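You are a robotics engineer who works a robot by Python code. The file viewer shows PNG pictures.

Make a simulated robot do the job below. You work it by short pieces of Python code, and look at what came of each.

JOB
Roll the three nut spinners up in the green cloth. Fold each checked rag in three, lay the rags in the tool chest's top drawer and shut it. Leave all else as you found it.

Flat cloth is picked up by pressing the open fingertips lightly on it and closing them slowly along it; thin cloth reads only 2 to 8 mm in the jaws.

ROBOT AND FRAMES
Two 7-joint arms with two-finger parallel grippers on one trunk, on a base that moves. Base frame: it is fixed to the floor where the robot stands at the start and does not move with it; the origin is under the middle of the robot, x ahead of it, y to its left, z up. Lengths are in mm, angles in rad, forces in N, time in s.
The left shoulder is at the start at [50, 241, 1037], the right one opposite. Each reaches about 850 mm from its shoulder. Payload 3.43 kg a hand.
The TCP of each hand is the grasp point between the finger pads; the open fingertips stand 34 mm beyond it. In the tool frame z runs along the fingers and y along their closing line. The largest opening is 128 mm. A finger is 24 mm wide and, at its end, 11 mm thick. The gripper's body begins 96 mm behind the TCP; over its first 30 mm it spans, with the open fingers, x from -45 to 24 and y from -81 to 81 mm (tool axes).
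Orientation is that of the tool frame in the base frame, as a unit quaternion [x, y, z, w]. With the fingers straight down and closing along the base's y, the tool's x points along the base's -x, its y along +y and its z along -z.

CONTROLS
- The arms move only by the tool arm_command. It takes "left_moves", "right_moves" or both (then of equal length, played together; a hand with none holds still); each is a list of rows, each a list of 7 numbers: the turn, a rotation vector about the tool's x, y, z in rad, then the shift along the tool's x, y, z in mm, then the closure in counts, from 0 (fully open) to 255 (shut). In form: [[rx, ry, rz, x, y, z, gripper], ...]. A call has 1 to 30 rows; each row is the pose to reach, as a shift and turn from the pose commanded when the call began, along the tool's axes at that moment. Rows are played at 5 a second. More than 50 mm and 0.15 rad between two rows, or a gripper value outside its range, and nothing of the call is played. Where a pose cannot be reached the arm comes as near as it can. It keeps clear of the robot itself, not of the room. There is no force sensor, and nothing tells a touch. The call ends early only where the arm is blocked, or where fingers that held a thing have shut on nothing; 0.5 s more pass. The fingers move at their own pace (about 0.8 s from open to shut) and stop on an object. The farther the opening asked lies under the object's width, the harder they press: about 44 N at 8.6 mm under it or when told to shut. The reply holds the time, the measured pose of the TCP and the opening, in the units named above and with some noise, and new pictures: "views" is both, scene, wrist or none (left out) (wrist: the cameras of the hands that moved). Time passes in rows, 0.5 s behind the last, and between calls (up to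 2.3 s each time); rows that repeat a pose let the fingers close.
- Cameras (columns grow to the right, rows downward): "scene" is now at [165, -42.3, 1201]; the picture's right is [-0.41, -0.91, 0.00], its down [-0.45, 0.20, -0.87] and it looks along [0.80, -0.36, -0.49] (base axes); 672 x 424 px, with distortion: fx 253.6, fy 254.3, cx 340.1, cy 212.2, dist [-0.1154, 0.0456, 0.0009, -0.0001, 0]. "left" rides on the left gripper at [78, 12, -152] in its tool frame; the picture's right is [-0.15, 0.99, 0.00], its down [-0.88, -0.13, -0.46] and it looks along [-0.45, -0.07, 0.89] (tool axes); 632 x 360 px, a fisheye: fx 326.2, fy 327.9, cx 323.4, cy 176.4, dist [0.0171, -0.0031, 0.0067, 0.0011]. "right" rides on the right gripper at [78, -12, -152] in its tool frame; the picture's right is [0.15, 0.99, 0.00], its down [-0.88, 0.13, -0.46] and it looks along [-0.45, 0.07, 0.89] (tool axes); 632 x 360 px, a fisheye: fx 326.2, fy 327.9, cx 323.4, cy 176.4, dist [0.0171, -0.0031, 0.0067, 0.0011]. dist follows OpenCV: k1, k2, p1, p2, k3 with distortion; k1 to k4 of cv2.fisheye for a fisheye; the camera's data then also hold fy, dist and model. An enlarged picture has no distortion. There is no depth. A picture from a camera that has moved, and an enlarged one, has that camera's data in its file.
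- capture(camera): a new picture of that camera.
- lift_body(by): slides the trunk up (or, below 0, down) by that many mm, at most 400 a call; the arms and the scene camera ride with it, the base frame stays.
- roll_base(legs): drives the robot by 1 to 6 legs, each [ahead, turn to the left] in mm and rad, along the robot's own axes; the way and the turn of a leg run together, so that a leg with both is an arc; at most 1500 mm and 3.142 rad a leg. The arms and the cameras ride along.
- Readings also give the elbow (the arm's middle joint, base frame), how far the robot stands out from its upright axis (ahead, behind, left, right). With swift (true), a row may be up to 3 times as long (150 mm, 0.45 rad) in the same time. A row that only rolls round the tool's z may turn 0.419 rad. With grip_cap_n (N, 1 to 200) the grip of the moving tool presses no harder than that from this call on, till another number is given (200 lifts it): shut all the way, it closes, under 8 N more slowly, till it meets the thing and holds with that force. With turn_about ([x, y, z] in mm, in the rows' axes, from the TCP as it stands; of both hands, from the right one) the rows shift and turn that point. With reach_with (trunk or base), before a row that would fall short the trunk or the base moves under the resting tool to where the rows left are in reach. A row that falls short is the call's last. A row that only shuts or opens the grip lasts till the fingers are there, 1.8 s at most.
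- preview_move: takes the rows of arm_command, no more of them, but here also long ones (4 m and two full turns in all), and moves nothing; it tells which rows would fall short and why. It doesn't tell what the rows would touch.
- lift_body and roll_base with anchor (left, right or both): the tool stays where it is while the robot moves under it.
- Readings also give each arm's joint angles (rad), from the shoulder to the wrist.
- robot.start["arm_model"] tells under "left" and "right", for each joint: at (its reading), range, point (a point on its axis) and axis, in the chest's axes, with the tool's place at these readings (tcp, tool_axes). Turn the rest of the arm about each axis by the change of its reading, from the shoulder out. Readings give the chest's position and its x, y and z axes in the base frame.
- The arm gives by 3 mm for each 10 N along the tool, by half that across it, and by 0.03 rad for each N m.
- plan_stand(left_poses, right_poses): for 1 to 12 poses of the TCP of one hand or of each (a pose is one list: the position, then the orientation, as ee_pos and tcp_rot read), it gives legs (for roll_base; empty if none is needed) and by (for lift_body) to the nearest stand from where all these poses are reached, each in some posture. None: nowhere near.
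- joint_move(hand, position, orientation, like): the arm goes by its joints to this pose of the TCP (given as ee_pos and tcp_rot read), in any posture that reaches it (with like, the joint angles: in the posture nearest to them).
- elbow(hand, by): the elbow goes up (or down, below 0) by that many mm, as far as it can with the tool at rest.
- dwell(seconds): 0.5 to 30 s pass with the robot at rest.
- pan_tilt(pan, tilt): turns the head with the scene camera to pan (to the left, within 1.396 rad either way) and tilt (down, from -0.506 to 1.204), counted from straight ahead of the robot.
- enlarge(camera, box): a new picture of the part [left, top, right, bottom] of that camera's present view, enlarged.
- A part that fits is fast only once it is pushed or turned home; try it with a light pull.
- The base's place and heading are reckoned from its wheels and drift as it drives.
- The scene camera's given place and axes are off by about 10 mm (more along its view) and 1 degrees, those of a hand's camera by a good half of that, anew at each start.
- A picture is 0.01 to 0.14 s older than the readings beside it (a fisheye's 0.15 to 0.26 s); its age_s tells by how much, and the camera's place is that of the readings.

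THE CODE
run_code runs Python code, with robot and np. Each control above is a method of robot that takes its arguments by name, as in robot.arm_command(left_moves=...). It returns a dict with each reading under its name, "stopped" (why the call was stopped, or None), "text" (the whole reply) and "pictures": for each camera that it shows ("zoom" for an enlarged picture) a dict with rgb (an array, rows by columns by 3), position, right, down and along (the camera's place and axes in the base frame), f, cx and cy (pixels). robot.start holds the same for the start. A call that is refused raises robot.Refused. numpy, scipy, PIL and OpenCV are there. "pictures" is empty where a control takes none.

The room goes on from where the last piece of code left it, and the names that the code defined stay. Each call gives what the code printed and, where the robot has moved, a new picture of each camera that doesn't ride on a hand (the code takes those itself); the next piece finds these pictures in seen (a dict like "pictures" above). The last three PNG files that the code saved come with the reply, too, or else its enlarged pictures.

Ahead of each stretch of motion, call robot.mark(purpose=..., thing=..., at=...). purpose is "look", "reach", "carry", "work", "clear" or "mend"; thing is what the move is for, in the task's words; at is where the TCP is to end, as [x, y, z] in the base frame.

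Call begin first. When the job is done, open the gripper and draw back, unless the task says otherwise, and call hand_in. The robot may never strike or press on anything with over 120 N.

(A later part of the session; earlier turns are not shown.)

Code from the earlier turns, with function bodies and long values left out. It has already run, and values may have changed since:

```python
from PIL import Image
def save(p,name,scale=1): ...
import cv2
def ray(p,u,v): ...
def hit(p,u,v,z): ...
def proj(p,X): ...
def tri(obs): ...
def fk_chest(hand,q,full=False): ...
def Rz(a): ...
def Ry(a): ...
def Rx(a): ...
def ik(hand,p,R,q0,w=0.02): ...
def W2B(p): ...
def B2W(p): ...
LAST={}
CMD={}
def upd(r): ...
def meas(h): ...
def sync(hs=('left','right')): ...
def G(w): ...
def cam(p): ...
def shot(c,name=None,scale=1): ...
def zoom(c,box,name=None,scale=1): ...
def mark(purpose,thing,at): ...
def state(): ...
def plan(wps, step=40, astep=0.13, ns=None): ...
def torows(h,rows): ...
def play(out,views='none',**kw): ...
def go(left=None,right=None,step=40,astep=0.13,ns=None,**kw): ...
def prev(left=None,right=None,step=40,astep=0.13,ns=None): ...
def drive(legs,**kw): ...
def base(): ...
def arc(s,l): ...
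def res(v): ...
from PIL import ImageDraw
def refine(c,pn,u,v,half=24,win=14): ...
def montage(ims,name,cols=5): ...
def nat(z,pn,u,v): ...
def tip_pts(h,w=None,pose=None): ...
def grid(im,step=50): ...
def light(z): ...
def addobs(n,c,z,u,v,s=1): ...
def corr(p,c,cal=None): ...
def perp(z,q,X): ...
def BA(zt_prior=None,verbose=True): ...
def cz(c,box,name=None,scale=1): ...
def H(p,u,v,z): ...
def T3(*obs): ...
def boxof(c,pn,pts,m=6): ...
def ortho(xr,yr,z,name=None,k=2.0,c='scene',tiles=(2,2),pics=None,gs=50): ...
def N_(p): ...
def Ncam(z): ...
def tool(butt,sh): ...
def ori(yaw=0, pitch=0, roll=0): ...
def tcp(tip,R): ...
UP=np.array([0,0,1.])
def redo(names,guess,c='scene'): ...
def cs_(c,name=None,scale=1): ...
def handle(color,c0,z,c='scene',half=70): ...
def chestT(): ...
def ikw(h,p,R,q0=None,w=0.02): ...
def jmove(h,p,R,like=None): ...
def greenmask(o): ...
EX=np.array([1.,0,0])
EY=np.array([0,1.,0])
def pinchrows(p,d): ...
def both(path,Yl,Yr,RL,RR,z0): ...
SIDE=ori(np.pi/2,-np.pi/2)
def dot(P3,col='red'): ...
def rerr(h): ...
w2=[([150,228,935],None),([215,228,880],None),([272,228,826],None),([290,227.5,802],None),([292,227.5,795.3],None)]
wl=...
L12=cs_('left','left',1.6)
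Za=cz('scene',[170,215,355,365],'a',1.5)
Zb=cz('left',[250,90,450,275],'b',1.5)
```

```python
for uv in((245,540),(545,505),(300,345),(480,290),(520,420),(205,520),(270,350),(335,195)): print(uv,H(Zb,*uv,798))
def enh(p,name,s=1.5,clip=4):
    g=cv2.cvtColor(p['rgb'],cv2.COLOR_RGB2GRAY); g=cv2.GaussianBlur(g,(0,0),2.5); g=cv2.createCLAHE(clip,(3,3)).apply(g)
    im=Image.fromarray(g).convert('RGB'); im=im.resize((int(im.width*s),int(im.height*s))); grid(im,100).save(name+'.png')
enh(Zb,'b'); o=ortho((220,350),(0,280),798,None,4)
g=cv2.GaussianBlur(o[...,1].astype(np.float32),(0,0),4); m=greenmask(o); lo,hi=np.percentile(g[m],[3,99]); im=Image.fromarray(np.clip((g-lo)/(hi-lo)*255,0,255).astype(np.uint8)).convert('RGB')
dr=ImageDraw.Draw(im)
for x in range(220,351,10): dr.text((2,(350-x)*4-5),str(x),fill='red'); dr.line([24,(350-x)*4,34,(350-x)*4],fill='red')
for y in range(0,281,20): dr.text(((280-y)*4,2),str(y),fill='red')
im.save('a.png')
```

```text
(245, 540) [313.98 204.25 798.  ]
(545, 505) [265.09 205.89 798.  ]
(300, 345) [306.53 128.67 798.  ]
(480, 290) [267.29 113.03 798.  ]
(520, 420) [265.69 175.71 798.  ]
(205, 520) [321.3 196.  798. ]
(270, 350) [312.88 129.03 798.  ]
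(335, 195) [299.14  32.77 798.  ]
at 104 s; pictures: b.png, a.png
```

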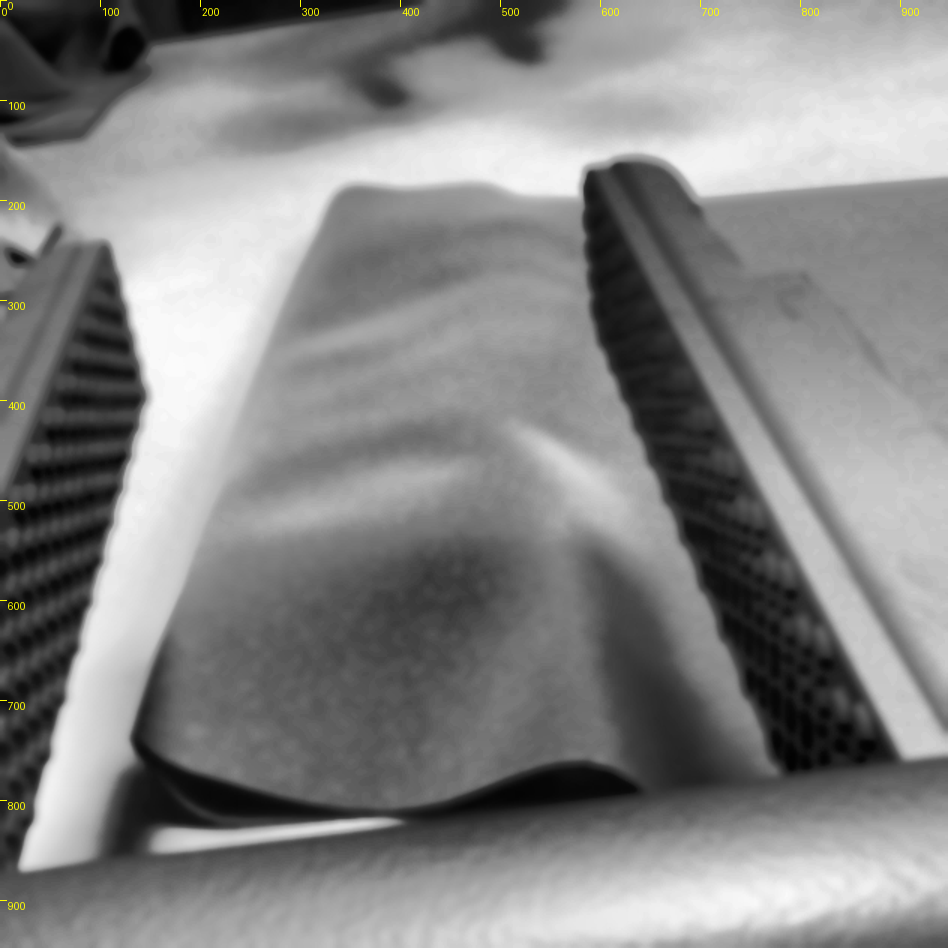

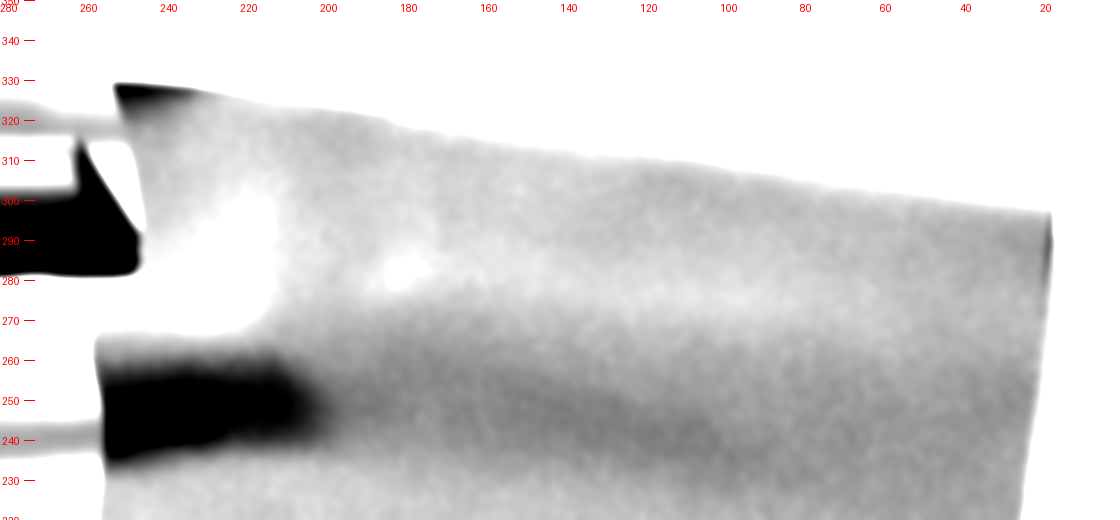

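```python
pg=np.array([297,226.5,795.0]); pg2=np.array([291.5,226.5,795.0])
wl=[(np.array([296,228,828]),SIDE,G(70)),(pg+8*UP,None),(pg,None),(pg-2.5*EX,None,G(62)),(pg2,None,255),(None,None,255)]
mark('reach','green cloth with the nut spinners',pg2)
go(left=wl,ns=[2,2,2,1,1,1]); state(); print(rerr('left')*1000)
L12=cs_('left','left',1.6)
if 44<LAST['left_gripper_width']<56:
    mark('work','green cloth with the nut spinners',[330,228,796])
    go(left=[(pg2+np.array([0,1,8]),None),(pg2+np.array([0,1.5,22]),Ry(0.25)@SIDE)],ns=[2,2]); state()
Za=cz('scene',[170,215,355,365],'a',1.5); L12=cs_('left','b',1.6)
```

```text
NOTE ["left joints allow a turn about the tool's z of: [1.047, -5.236]"]
left [291.29 226.42 795.6 ] cmd-d [-0.21 -0.08  0.6 ] rot err 0.006 w 5.7 q [1.018, 0.829, -1.419, 0.911, -0.098, 1.496, -2.004] elb [ 19. 465. 922.]
right [ 249.46 -110.06  890.1 ] cmd-d [-0.54 -0.06  0.1 ] rot err 0.005 w 44.5 q [1.906, 0.532, -1.749, 1.618, -1.25, 1.522, -0.906] elb [  88. -372. 1125.]
robot [-221.75    7.77] hd -0.004 chest [-223.76    9.67 1037.6 ] t 107.0 stopped None
[-5.72  1.12  0.9 ]
at 107 s; pictures: scene, left.png, a.png, b.png
```

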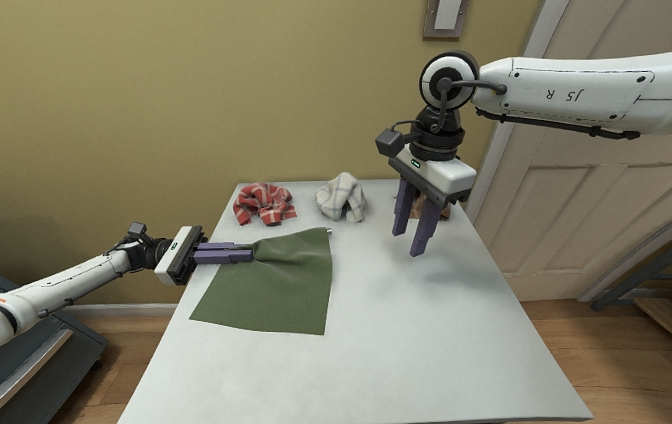

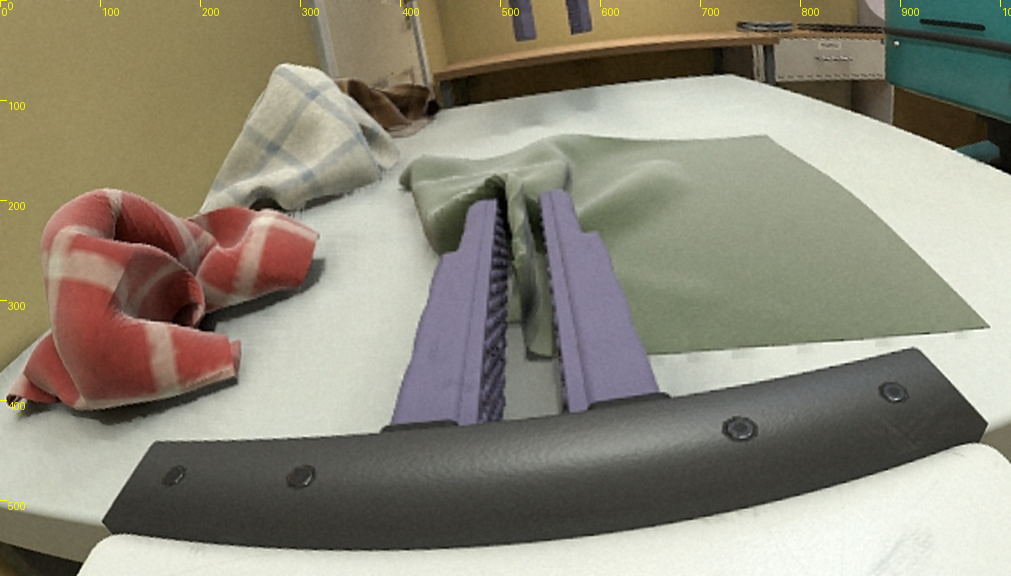

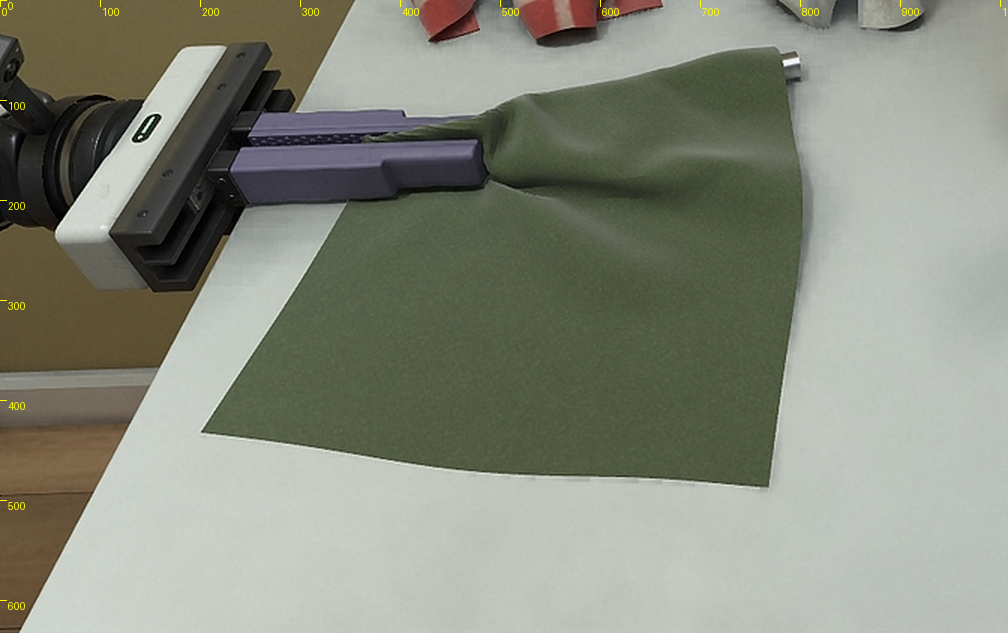

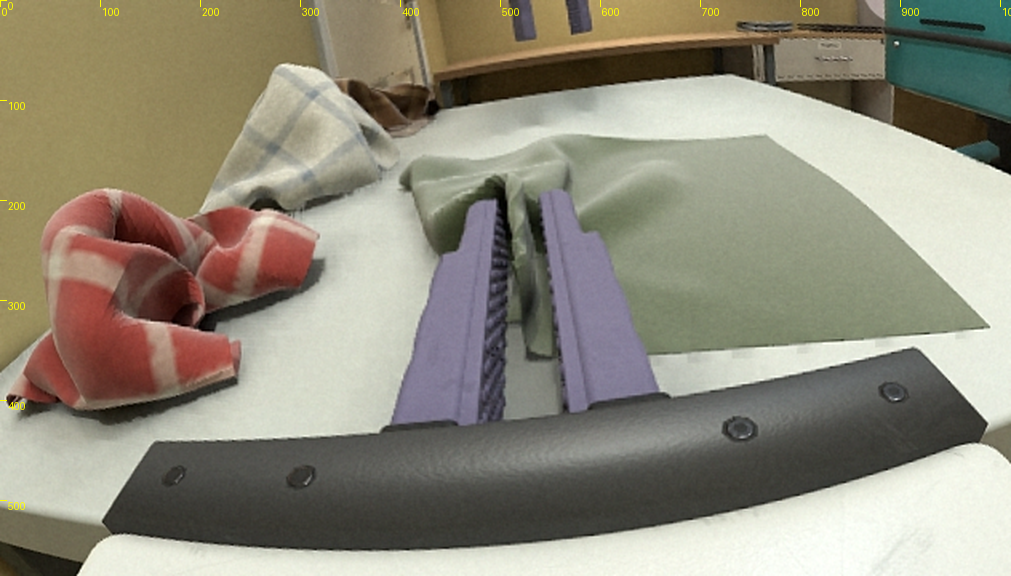

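```python
Za=cz('scene',[235,215,345,295],'a',1.5); Zb=cz('left',[230,60,430,240],'b',1.5)
o=ortho((200,400),(0,280),797,None,4)
g=cv2.GaussianBlur(o[...,1].astype(np.float32),(0,0),3); m=greenmask(o); lo,hi=np.percentile(g[m],[2,99.7]); im=Image.fromarray(np.clip((g-lo)/(hi-lo)*255,0,255).astype(np.uint8)).convert('RGB')
dr=ImageDraw.Draw(im)
for x in range(200,401,10): dr.text((2,(400-x)*4-5),str(x),fill='red'); dr.line([24,(400-x)*4,34,(400-x)*4],fill='red')
for y in range(0,281,20): dr.text(((280-y)*4,2),str(y),fill='red')
im.save('c.png')
```

```text
at 107 s; pictures: a.png, b.png, c.png
```

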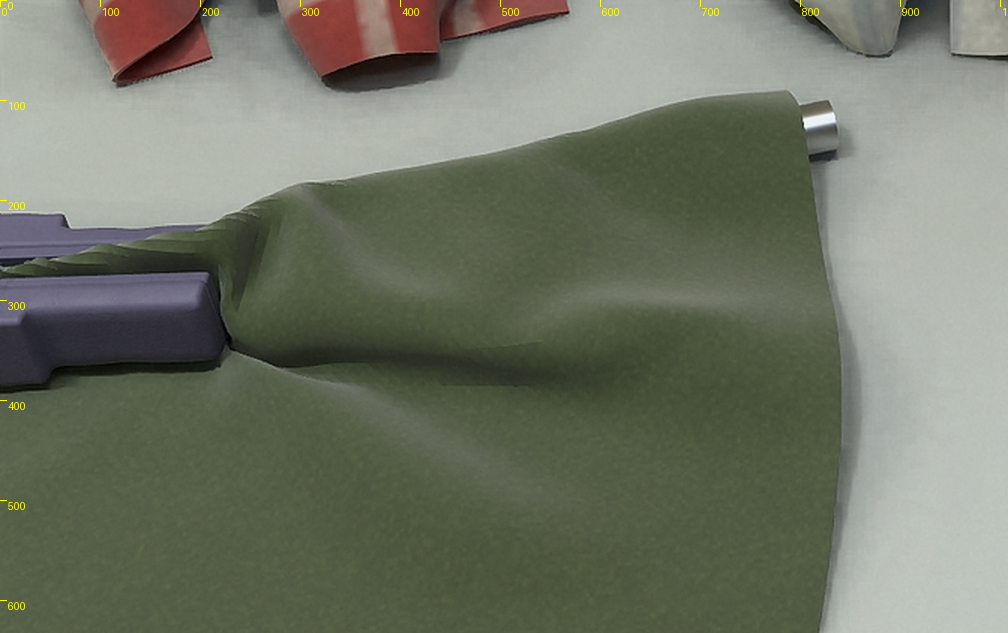

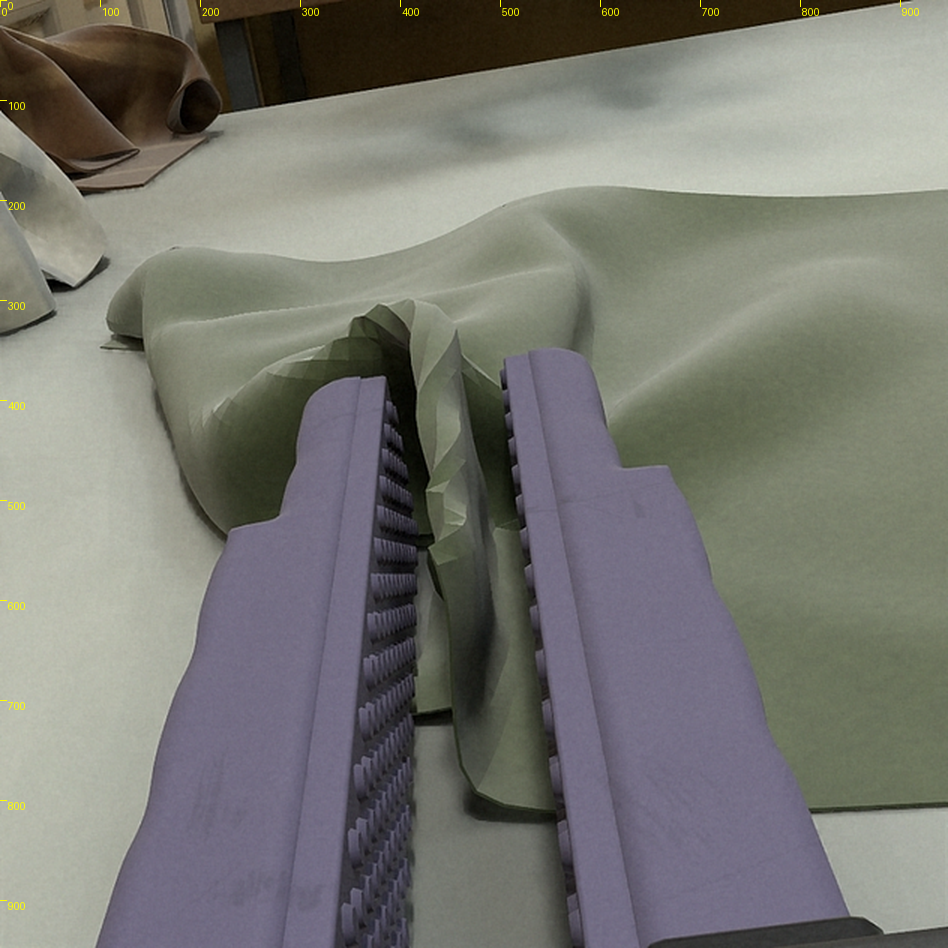

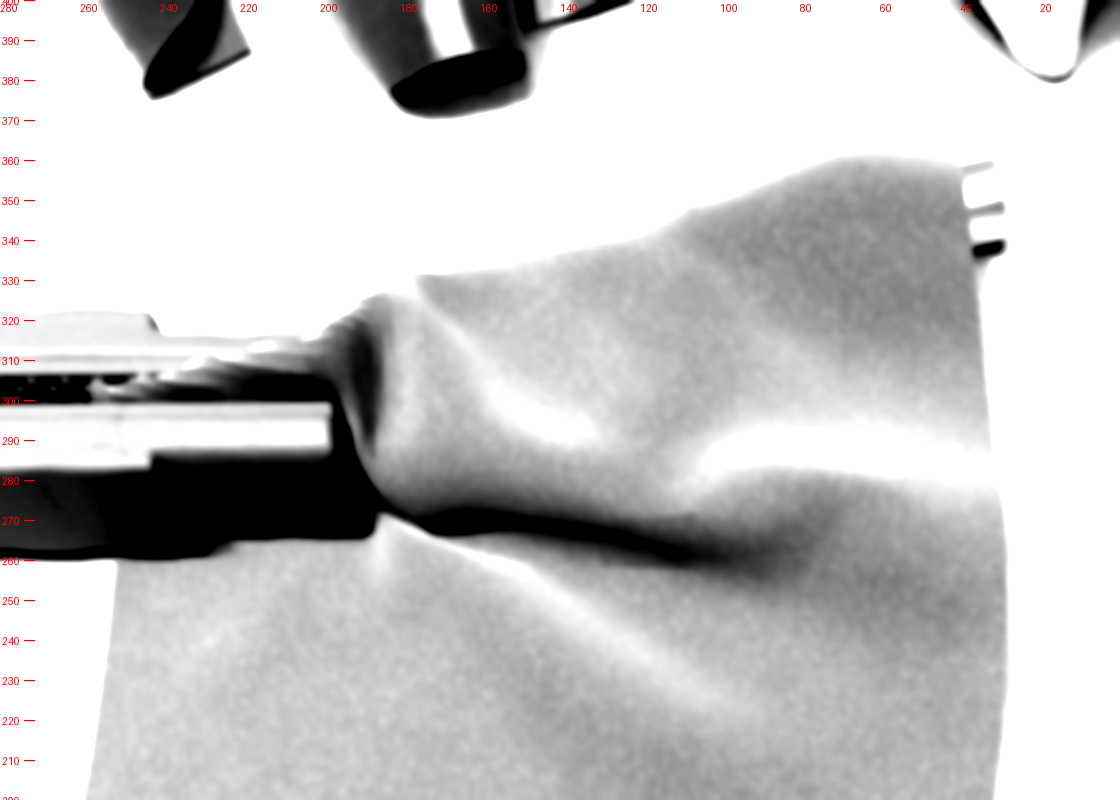

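```python
r=robot.capture(camera='left'); print(r['text']); print([k for k in r])
o=ortho((100,420),(-10,330),781,'a',3,gs=20)
```

```text
taken
['stopped', 'text', 'taken', 'pictures']
at 107 s; pictures: a.png
```

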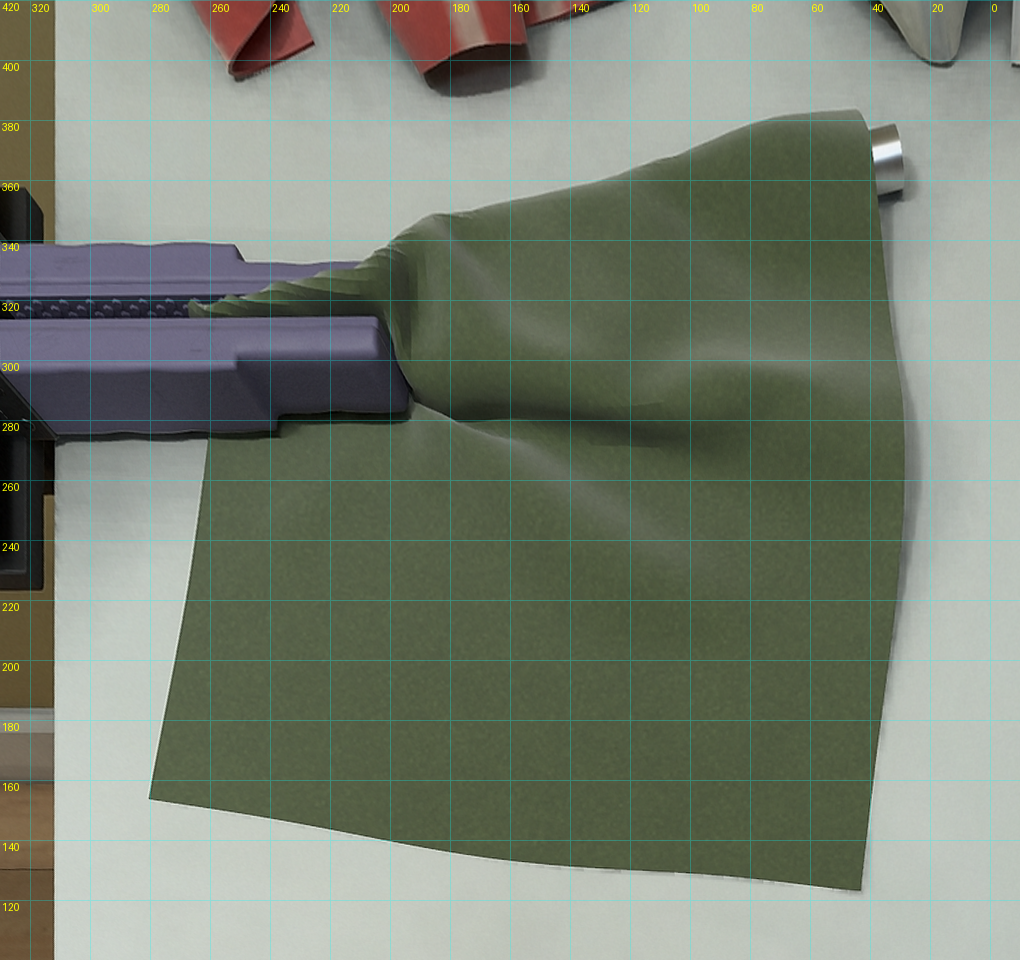

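```python
p0=CMD['left'][0]
mark('mend','green cloth with the nut spinners',p0+55*EY)
go(left=[(p0+np.array([0,15,1.5]),None),(p0+np.array([0,56,1.5]),None),(None,None,G(34)),(p0+np.array([0,58,40]),None,G(34))],ns=[2,3,1,3]); state()
o=ortho((100,420),(30,370),781,'a',3,gs=20)
```

```text
NOTE ["left joints allow a turn about the tool's z of: [1.222, -5.236]"]
left [290.9  283.99 835.5 ] cmd-d [-0.6  -0.51  0.5 ] rot err 0.002 w 33.8 q [1.101, 0.902, -1.442, 0.841, -0.08, 1.632, -1.943] elb [ 14. 482. 946.]
right [ 249.56 -110.05  890.  ] cmd-d [-0.44 -0.05  0.  ] rot err 0.005 w 44.5 q [1.904, 0.532, -1.749, 1.618, -1.25, 1.522, -0.906] elb [  88. -372. 1125.]
robot [-221.75    7.77] hd -0.004 chest [-223.66    9.68 1037.8 ] t 109.6 stopped None
at 110 s; pictures: scene, a.png
```

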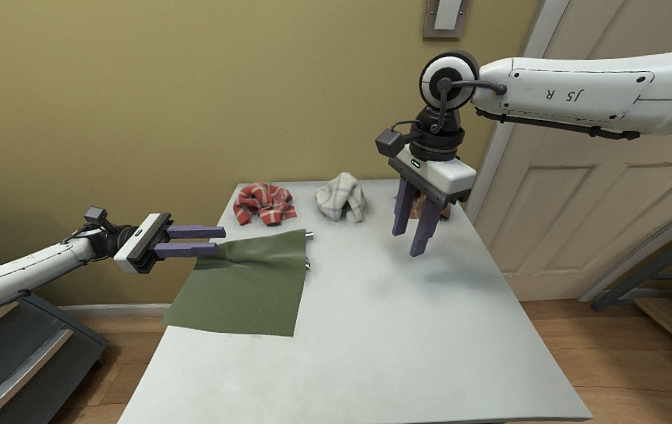

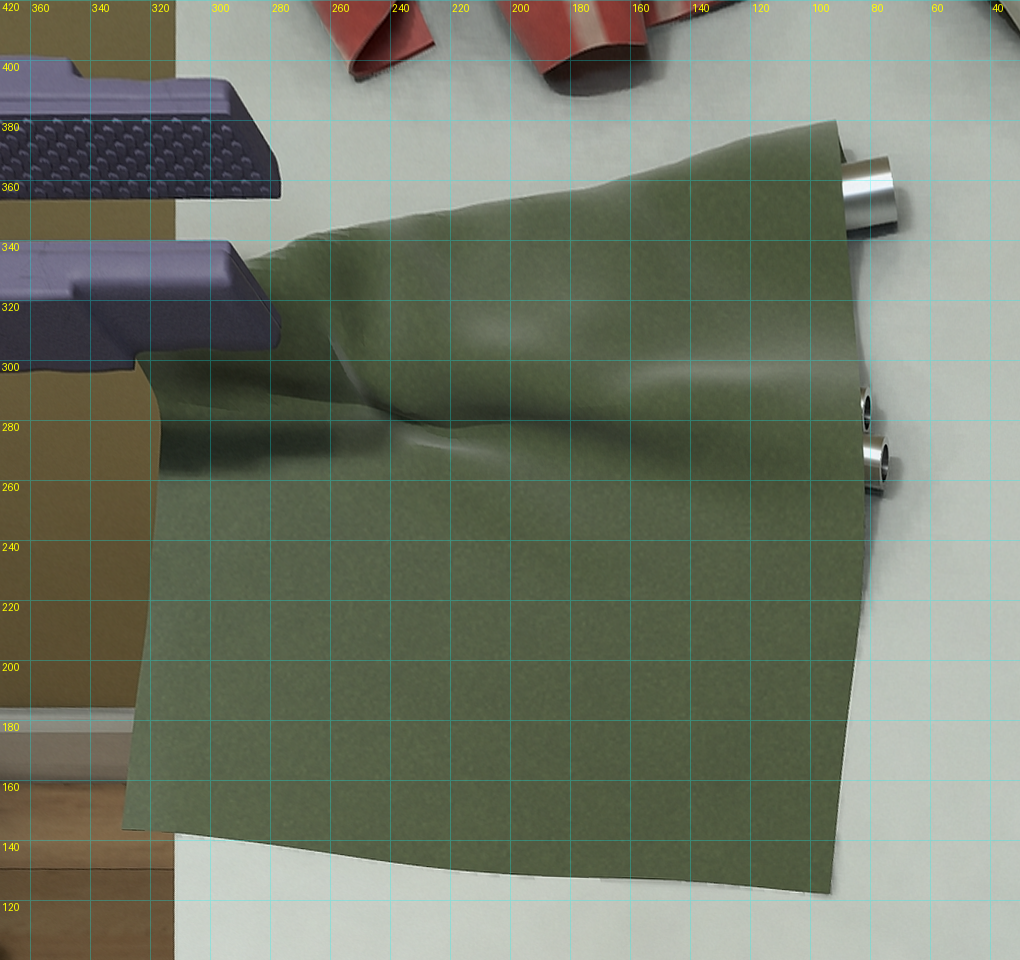

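```python
LE=-0.23
RL=ori(np.pi/2,LE); RR=ori(-np.pi/2,LE)
ZP=782.0
pl=tcp([141.5+2+11.5,288,ZP],RL); pr=tcp([123.5+2+11.5,117,ZP],RR)
wl=[(pl+np.array([35,0,55]),ori(np.pi/2,-0.55),G(24)),(pl+16*UP,RL,G(23)),(pl+4*UP,None),(pl,None)]
wr=[(pr+np.array([25,-50,55]),ori(-np.pi/2*0.95,-0.2),G(24)),(pr+16*UP,RR,G(23)),(pr+4*UP,None),(pr,None)]
def pinch2(p,d,w0):
    k=w0/26.
    rows=[(p+2*d,None,G(w0-4)),(p+4*d,None,G(w0-8))] if w0>=21 else [(p+2*d,None,G(w0-4))]
    return rows+[(p+(w0/2-4.5)*d,None,255),(p+(w0/2-2.5)*d,None,255),(None,None,255)]
def liftpath(Yc,R):
    return [(tcp([x,Yc,z],Ry(-t)@R),Ry(-t)@R) for x,z,t in((170,830,0.05),(220,930,0.25),(290,985,0.45),(338,1003,0.58),(345,1075,0.62))]
r=prev(left=wl+liftpath(288,RL),right=wr+liftpath(117,RR),step=45)
if 'every row' in r['text']:
    mark('mend','green cloth',pr)
    go(left=wl,right=wr,step=[32,25,8,2]); state()
```

```text
24 rows: every row is in reach
NOTE ["left joints allow a turn about the tool's z of: [2.094, -3.84]", "right joints allow a turn about the tool's z of: [3.491, -2.967]"]
left [154.65 295.68 816.7 ] cmd-d [-0.35 -0.07  1.6 ] rot err 0.006 w 22.0 q [1.656, 1.311, -1.637, 2.084, -1.381, 1.412, -0.812] elb [ -74.  545. 1045.]
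right [136.79 109.71 816.7 ] cmd-d [-0.21  0.46  1.6 ] rot err 0.005 w 23.6 q [1.838, 0.079, -1.803, 1.747, -1.353, 1.093, 0.038] elb [ 126. -237. 1115.]
robot [-221.75    7.77] hd -0.004 chest [-224.05    9.54 1037.6 ] t 112.8 stopped None
at 113 s; pictures: scene
```

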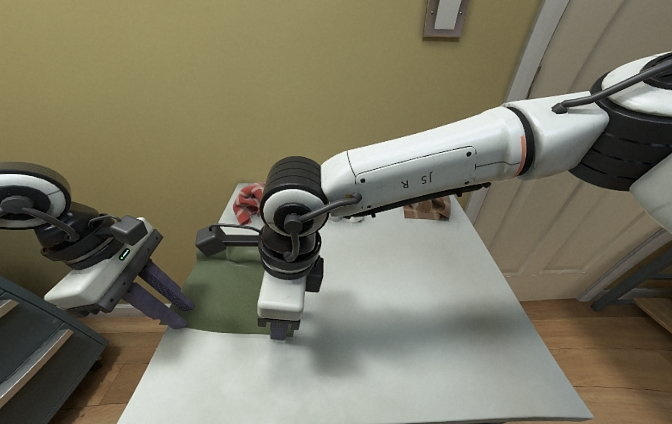

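```python
go(left=pinch2(pl,EX,23),right=pinch2(pr,EX,23),ns=[1]*5,grip_cap_n=30); print(LAST['left_gripper_width'],LAST['right_gripper_width'])
if min(LAST['left_gripper_width'],LAST['right_gripper_width'])>0.7:
    mark('mend','green cloth',tcp([290,117,985],RR))
    go(left=liftpath(288,RL)[:3],right=liftpath(117,RR)[:3],step=[20,35,30]); state()
cs_('left','left',1.6); cs_('right','right',1.6)
```

```text
NOTE ["left joints allow a turn about the tool's z of: [2.094, -3.84]", "right joints allow a turn about the tool's z of: [3.491, -2.967]"]
1.5 1.5
NOTE ["left joints allow a turn about the tool's z of: [2.094, -3.84]", "right joints allow a turn about the tool's z of: [3.316, -2.793]"]
left [ 275.12  295.51 1015.3 ] cmd-d [-0.48 -0.24  0.49] rot err 0.003 w 1.5 q [1.927, 1.129, -1.407, 1.819, -1.415, 1.515, -0.88] elb [ -33.  522. 1093.]
right [ 275.05  109.59 1015.3 ] cmd-d [-0.55  0.35  0.49] rot err 0.007 w 1.5 q [2.138, 0.065, -1.672, 1.428, -1.395, 1.271, -0.232] elb [  89. -232. 1202.]
robot [-221.75    7.77] hd -0.004 chest [-223.78    9.87 1037.1 ] t 117.3 stopped None
at 118 s; pictures: scene, left.png, right.png
```

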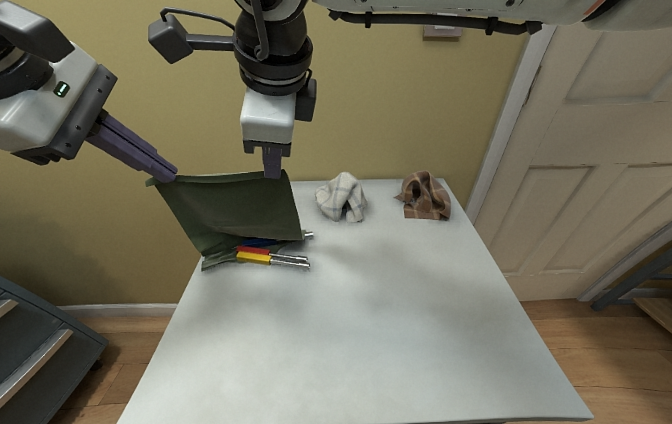

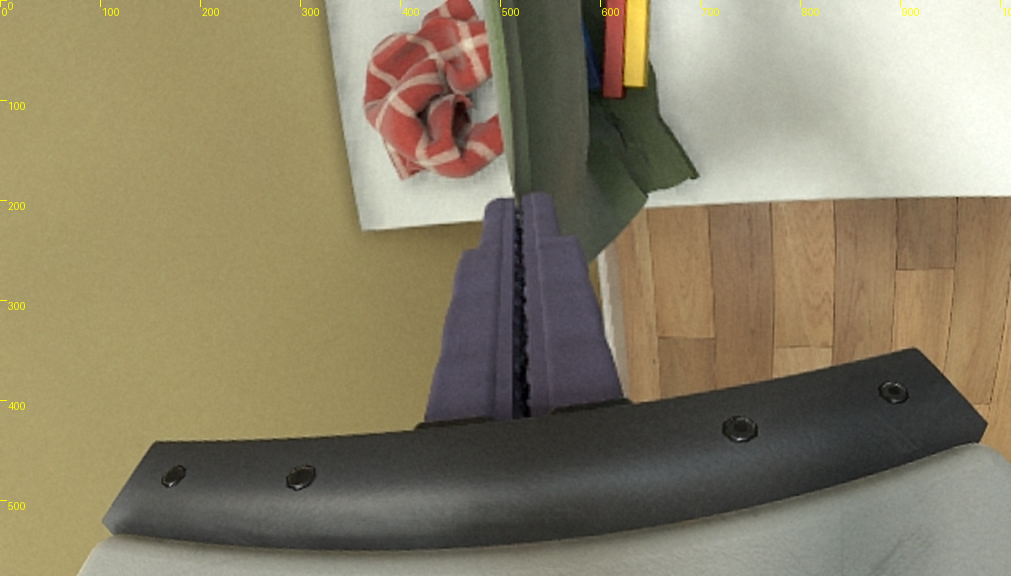

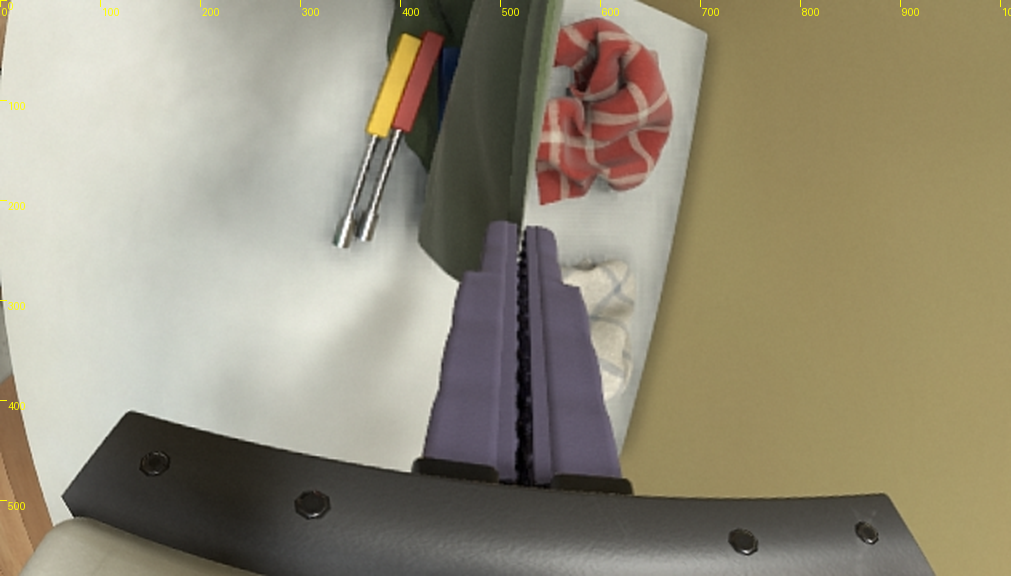

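```python
mark('mend','green cloth',tcp([345,117,1075],RR))
go(left=liftpath(288,RL)[3:],right=liftpath(117,RR)[3:],step=[22,12]); state()
cs_('left','left',1.6); cs_('right','right',1.6); Za=cz('scene',[160,90,350,290],'a',1.5)
```

```text
NOTE ["left joints allow a turn about the tool's z of: [1.92, -4.014]", "right joints allow a turn about the tool's z of: [3.491, -2.443]"]
left [ 326.08  295.61 1101.9 ] cmd-d [ 0.32 -0.14 -0.04] rot err 0.002 w 1.5 q [2.028, 0.993, -1.368, 1.593, -1.466, 1.51, -0.983] elb [  -8.  500. 1123.]
right [ 324.43  109.53 1102.1 ] cmd-d [-1.34  0.28  0.16] rot err 0.005 w 1.5 q [2.217, 0.005, -1.632, 1.189, -1.436, 1.311, -0.407] elb [  75. -214. 1223.]
robot [-221.75    7.77] hd -0.004 chest [-223.47    9.8  1037.3 ] t 120.3 stopped None
at 122 s; pictures: scene, left.png, right.png, a.png
```

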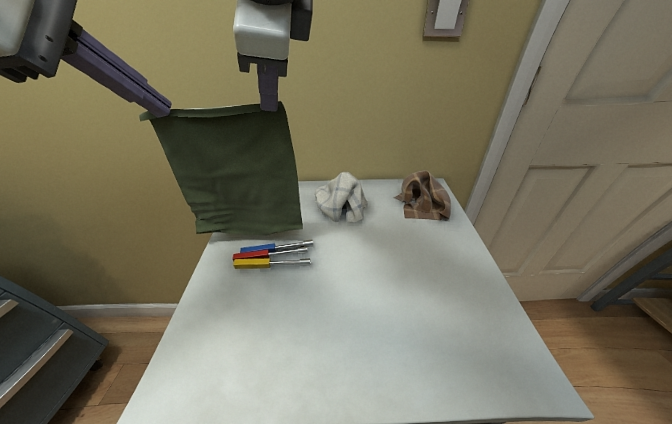

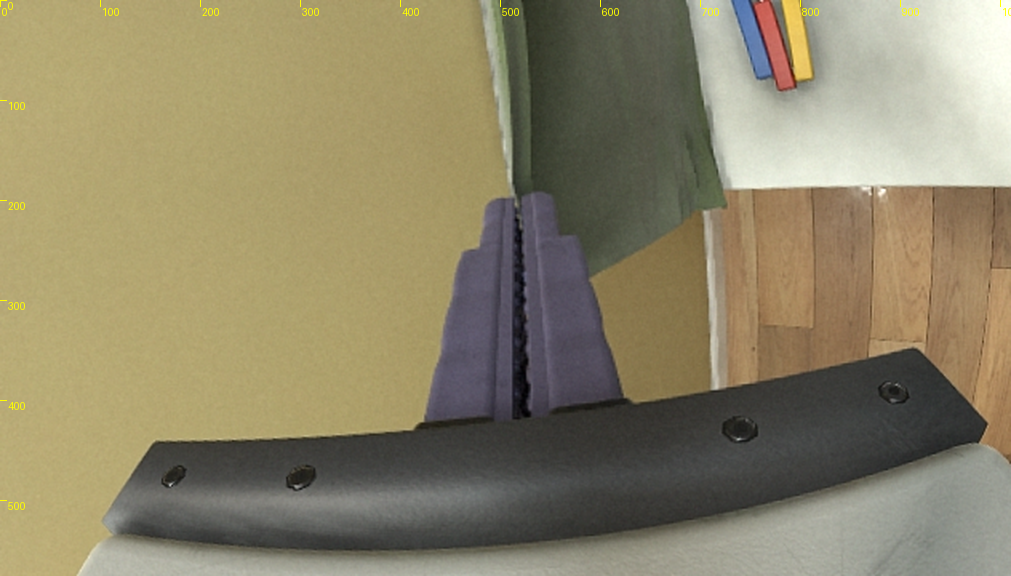

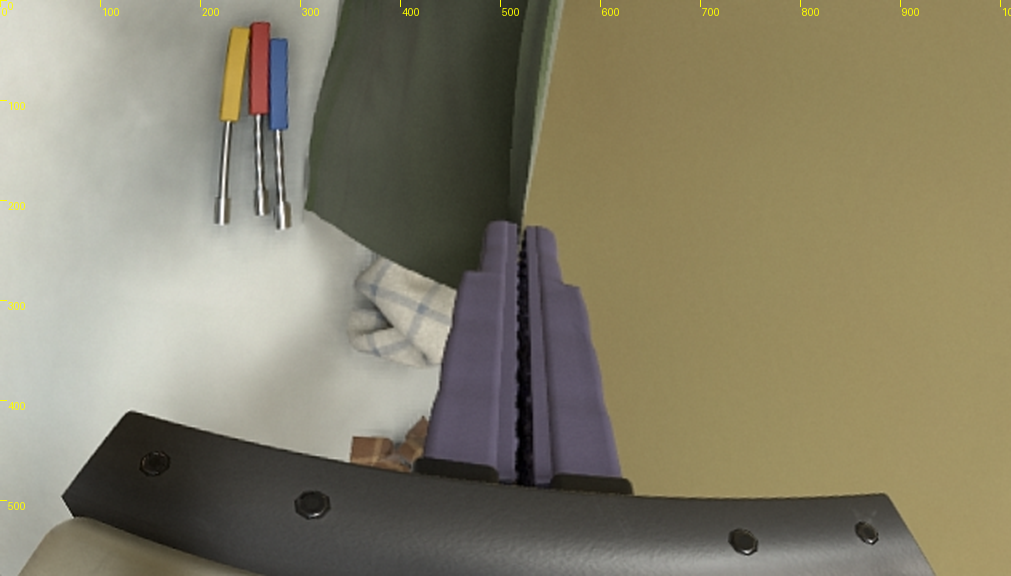

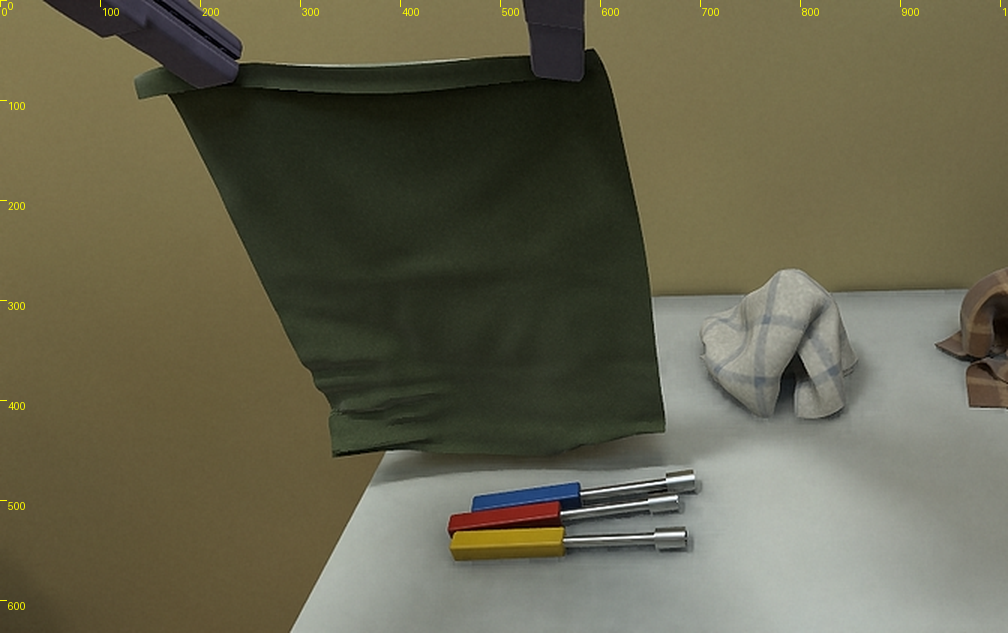

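```python
Rc=cs_('right',None,1.6); Lc=cs_('left',None,1.6)
print('bottom R',T3((Za,665,432),(Rc,305,208)),'bottom L',T3((Za,333,457),(Lc,726,207)))
o=ortho((220,370),(40,280),794,'a',4,gs=20)
```

```text
bottom R (array([331.81,  91.39, 827.55]), [3.6, 3.6]) bottom L (array([342.8 , 328.93, 805.18]), [2.7, 2.7])
at 122 s; pictures: a.png
```

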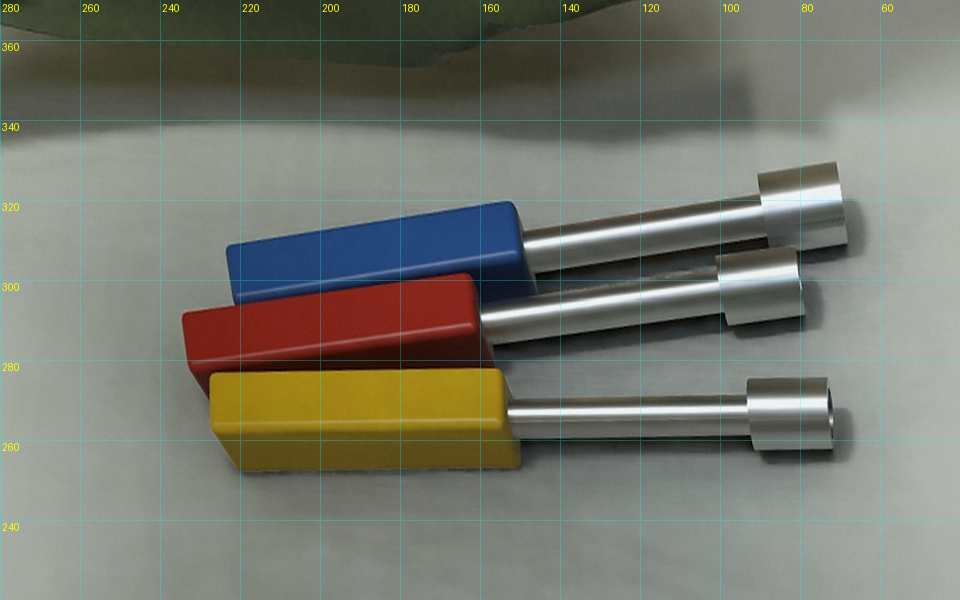

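```python
def dp(pts,dy):
    o={}
    for h,Yc,R in(('left',288,RL),('right',117,RR)):
        o[h]=[(tcp([x,Yc+dy,z],Ry(-t)@R),Ry(-t)@R,g) for x,z,t,g in pts]
    return o
w=dp([(352,1060,0.62,255),(345,1025,0.58,255),(300,985,0.48,255),(235,928,0.33,255)],-58)
r=prev(**w,step=25)
mark('mend','green cloth',w['right'][-1][0])
go(**w,step=[22,16,22,24]); state()
Lc=cs_('left','left',1.6); Rc=cs_('right','right',1.6)
```

```text
12 rows: every row is in reach
NOTE ["left joints allow a turn about the tool's z of: [2.269, -3.665]", "right joints allow a turn about the tool's z of: [4.014, -2.793]"]
left [224.14 237.79 959.5 ] cmd-d [-0.13  0.04  0.18] rot err 0.005 w 1.5 q [1.864, 1.107, -1.436, 2.033, -1.398, 1.487, -0.642] elb [ -24.  519. 1085.]
right [223.78  50.94 959.  ] cmd-d [-0.5  -0.31 -0.32] rot err 0.003 w 1.5 q [2.087, 0.276, -1.693, 1.758, -1.377, 1.243, -0.115] elb [  91. -297. 1185.]
robot [-221.75    7.77] hd -0.004 chest [-223.66    9.68 1037.2 ] t 125.4 stopped None
at 126 s; pictures: scene, left.png, right.png
```

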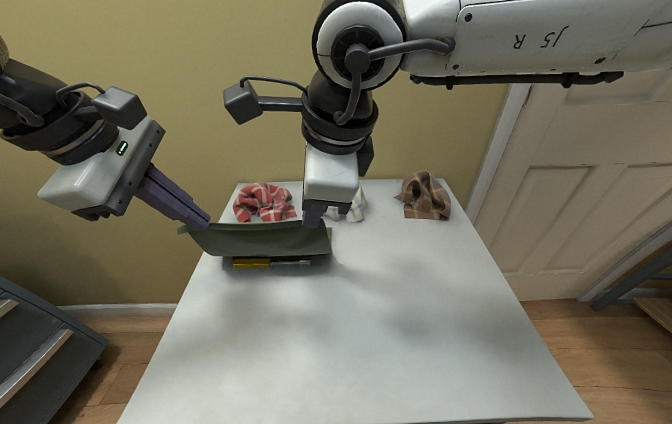

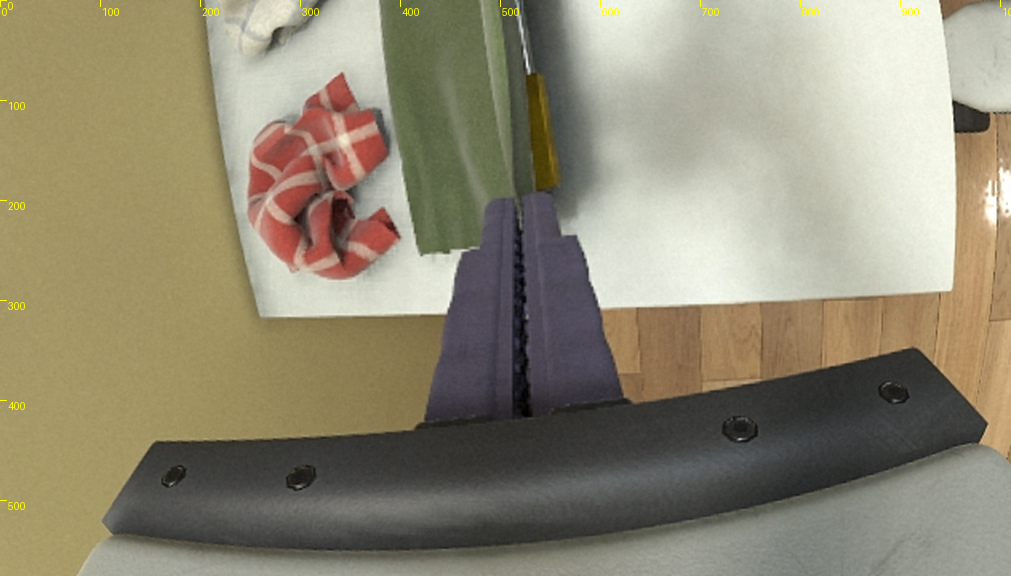

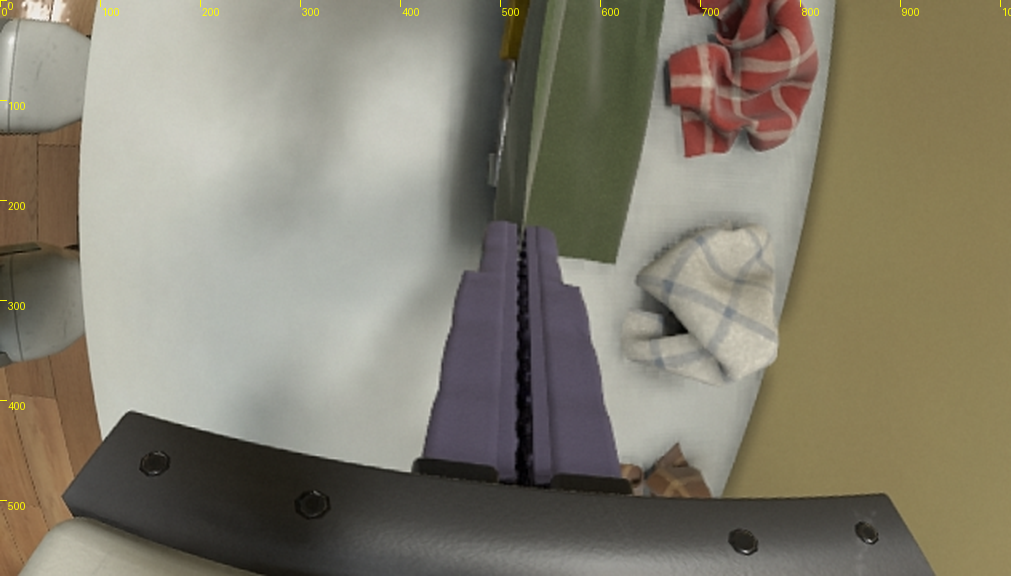

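```python
print(H(Lc,421,255,782),H(Lc,382,30,782),H(Rc,615,263,782),H(Rc,660,30,782))
w=dp([(180,880,0.22,255),(125,825,0.1,255),(100,795,0.03,255)],-58)
mark('mend','green cloth',w['right'][-1][0])
go(**w,step=[24,24,16]); state()
Lc=cs_('left','left',1.6); Rc=cs_('right','right',1.6)
```

```text
[376.87 267.18 782.  ] [377.73  96.44 782.  ] [372.97  29.72 782.  ] [378.59 206.11 782.  ]
NOTE ["left joints allow a turn about the tool's z of: [2.443, -3.491]", "right joints allow a turn about the tool's z of: [4.014, -3.142]"]
left [ 98.59 237.53 827.7 ] cmd-d [-0.42 -0.22 -0.39] rot err 0.003 w 1.5 q [1.663, 1.299, -1.587, 2.36, -1.414, 1.391, -0.513] elb [ -71.  543. 1046.]
right [ 98.75  51.44 827.5 ] cmd-d [-0.26  0.19 -0.59] rot err 0.000 w 1.5 q [1.909, 0.258, -1.806, 2.049, -1.41, 1.075, 0.171] elb [ 115. -292. 1134.]
robot [-221.75    7.77] hd -0.004 chest [-223.57    9.79 1036.9 ] t 128.0 stopped None
at 128 s; pictures: scene, left.png, right.png
```

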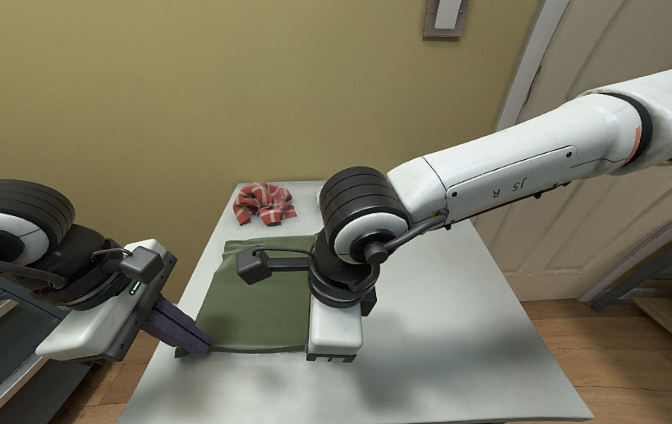

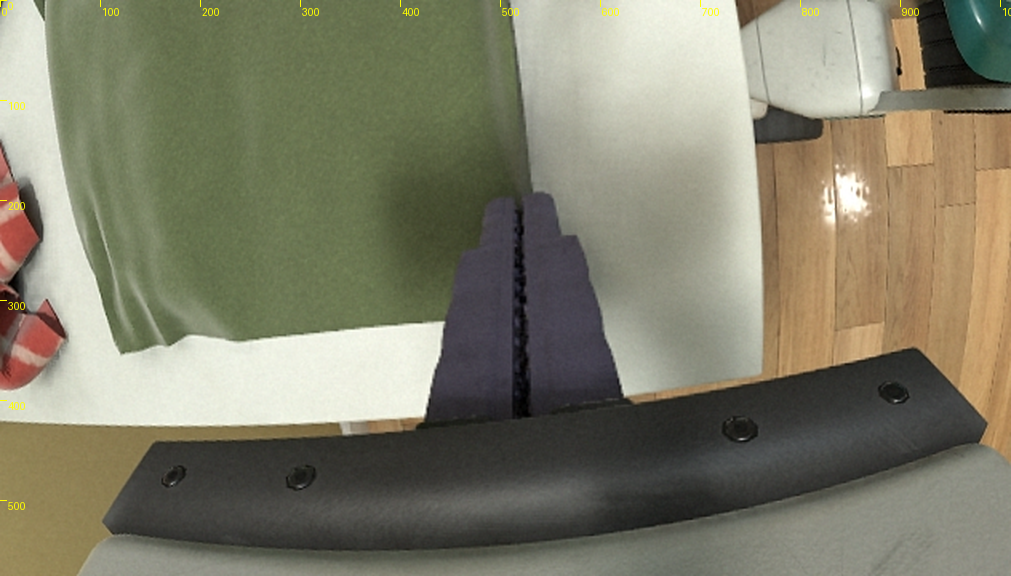

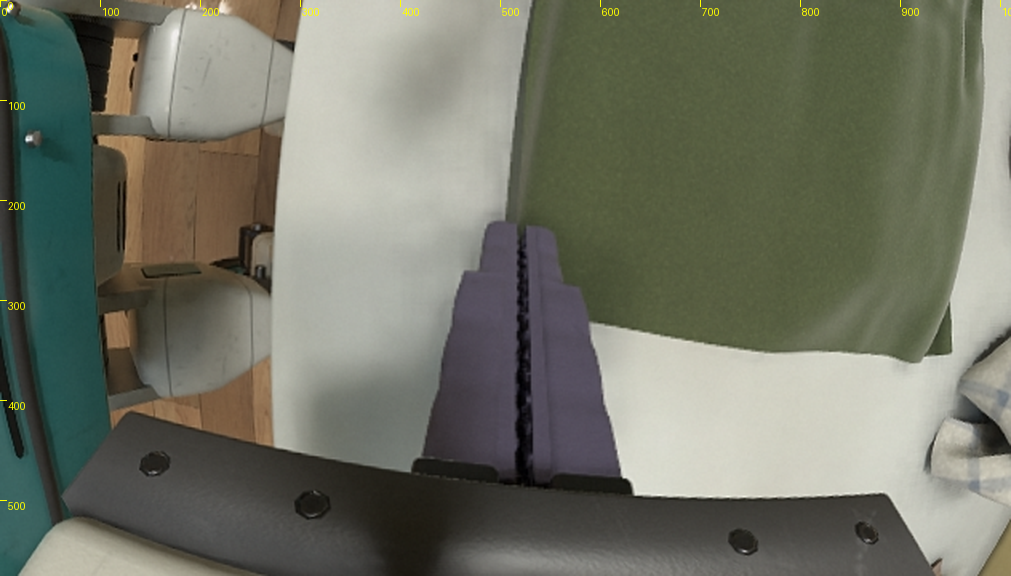

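```python
w=dp([(88,787,0.0,255),(82,786,0.0,G(14)),(76,787,0.0,G(26)),(76,815,0.0,G(26))],-58)
Rg=ori(-np.pi/2+0.06); ptop=tcp([287,187,782.5],Rg)
w['right']+=[(np.array([200,100,885.]),ori(-np.pi/2,-0.1),G(60)),(ptop+45*UP,Rg,G(78))]
w['left']+=[(np.array([130,290,880.]),ori(np.pi/2,-0.85),G(50)),(np.array([270,350,860.]),SIDE,G(70))]
r=prev(**w,step=32)
if 'every row' in r['text']:
    mark('reach','green cloth with the nut spinners',ptop)
    go(**w,ns=[2,1,1,2,5,6]); state()
    Rc=cs_('right','right',1.6); Lc=cs_('left','left',1.6); enh(Rc,'a',1.6)
```

```text
15 rows: right hand would fall short: row 13, 14, 15 (row 13: the arm would meet the robot's body; short by 9.0 mm and 0.0 rad; no clear posture reaches the last pose from here; it does with the tool turned by [-0.192, -0.175, 0.0] rad about the base axes; with reach_with the robot looks for a place from which the rows are in reach)
at 128 s; pictures: scene
```

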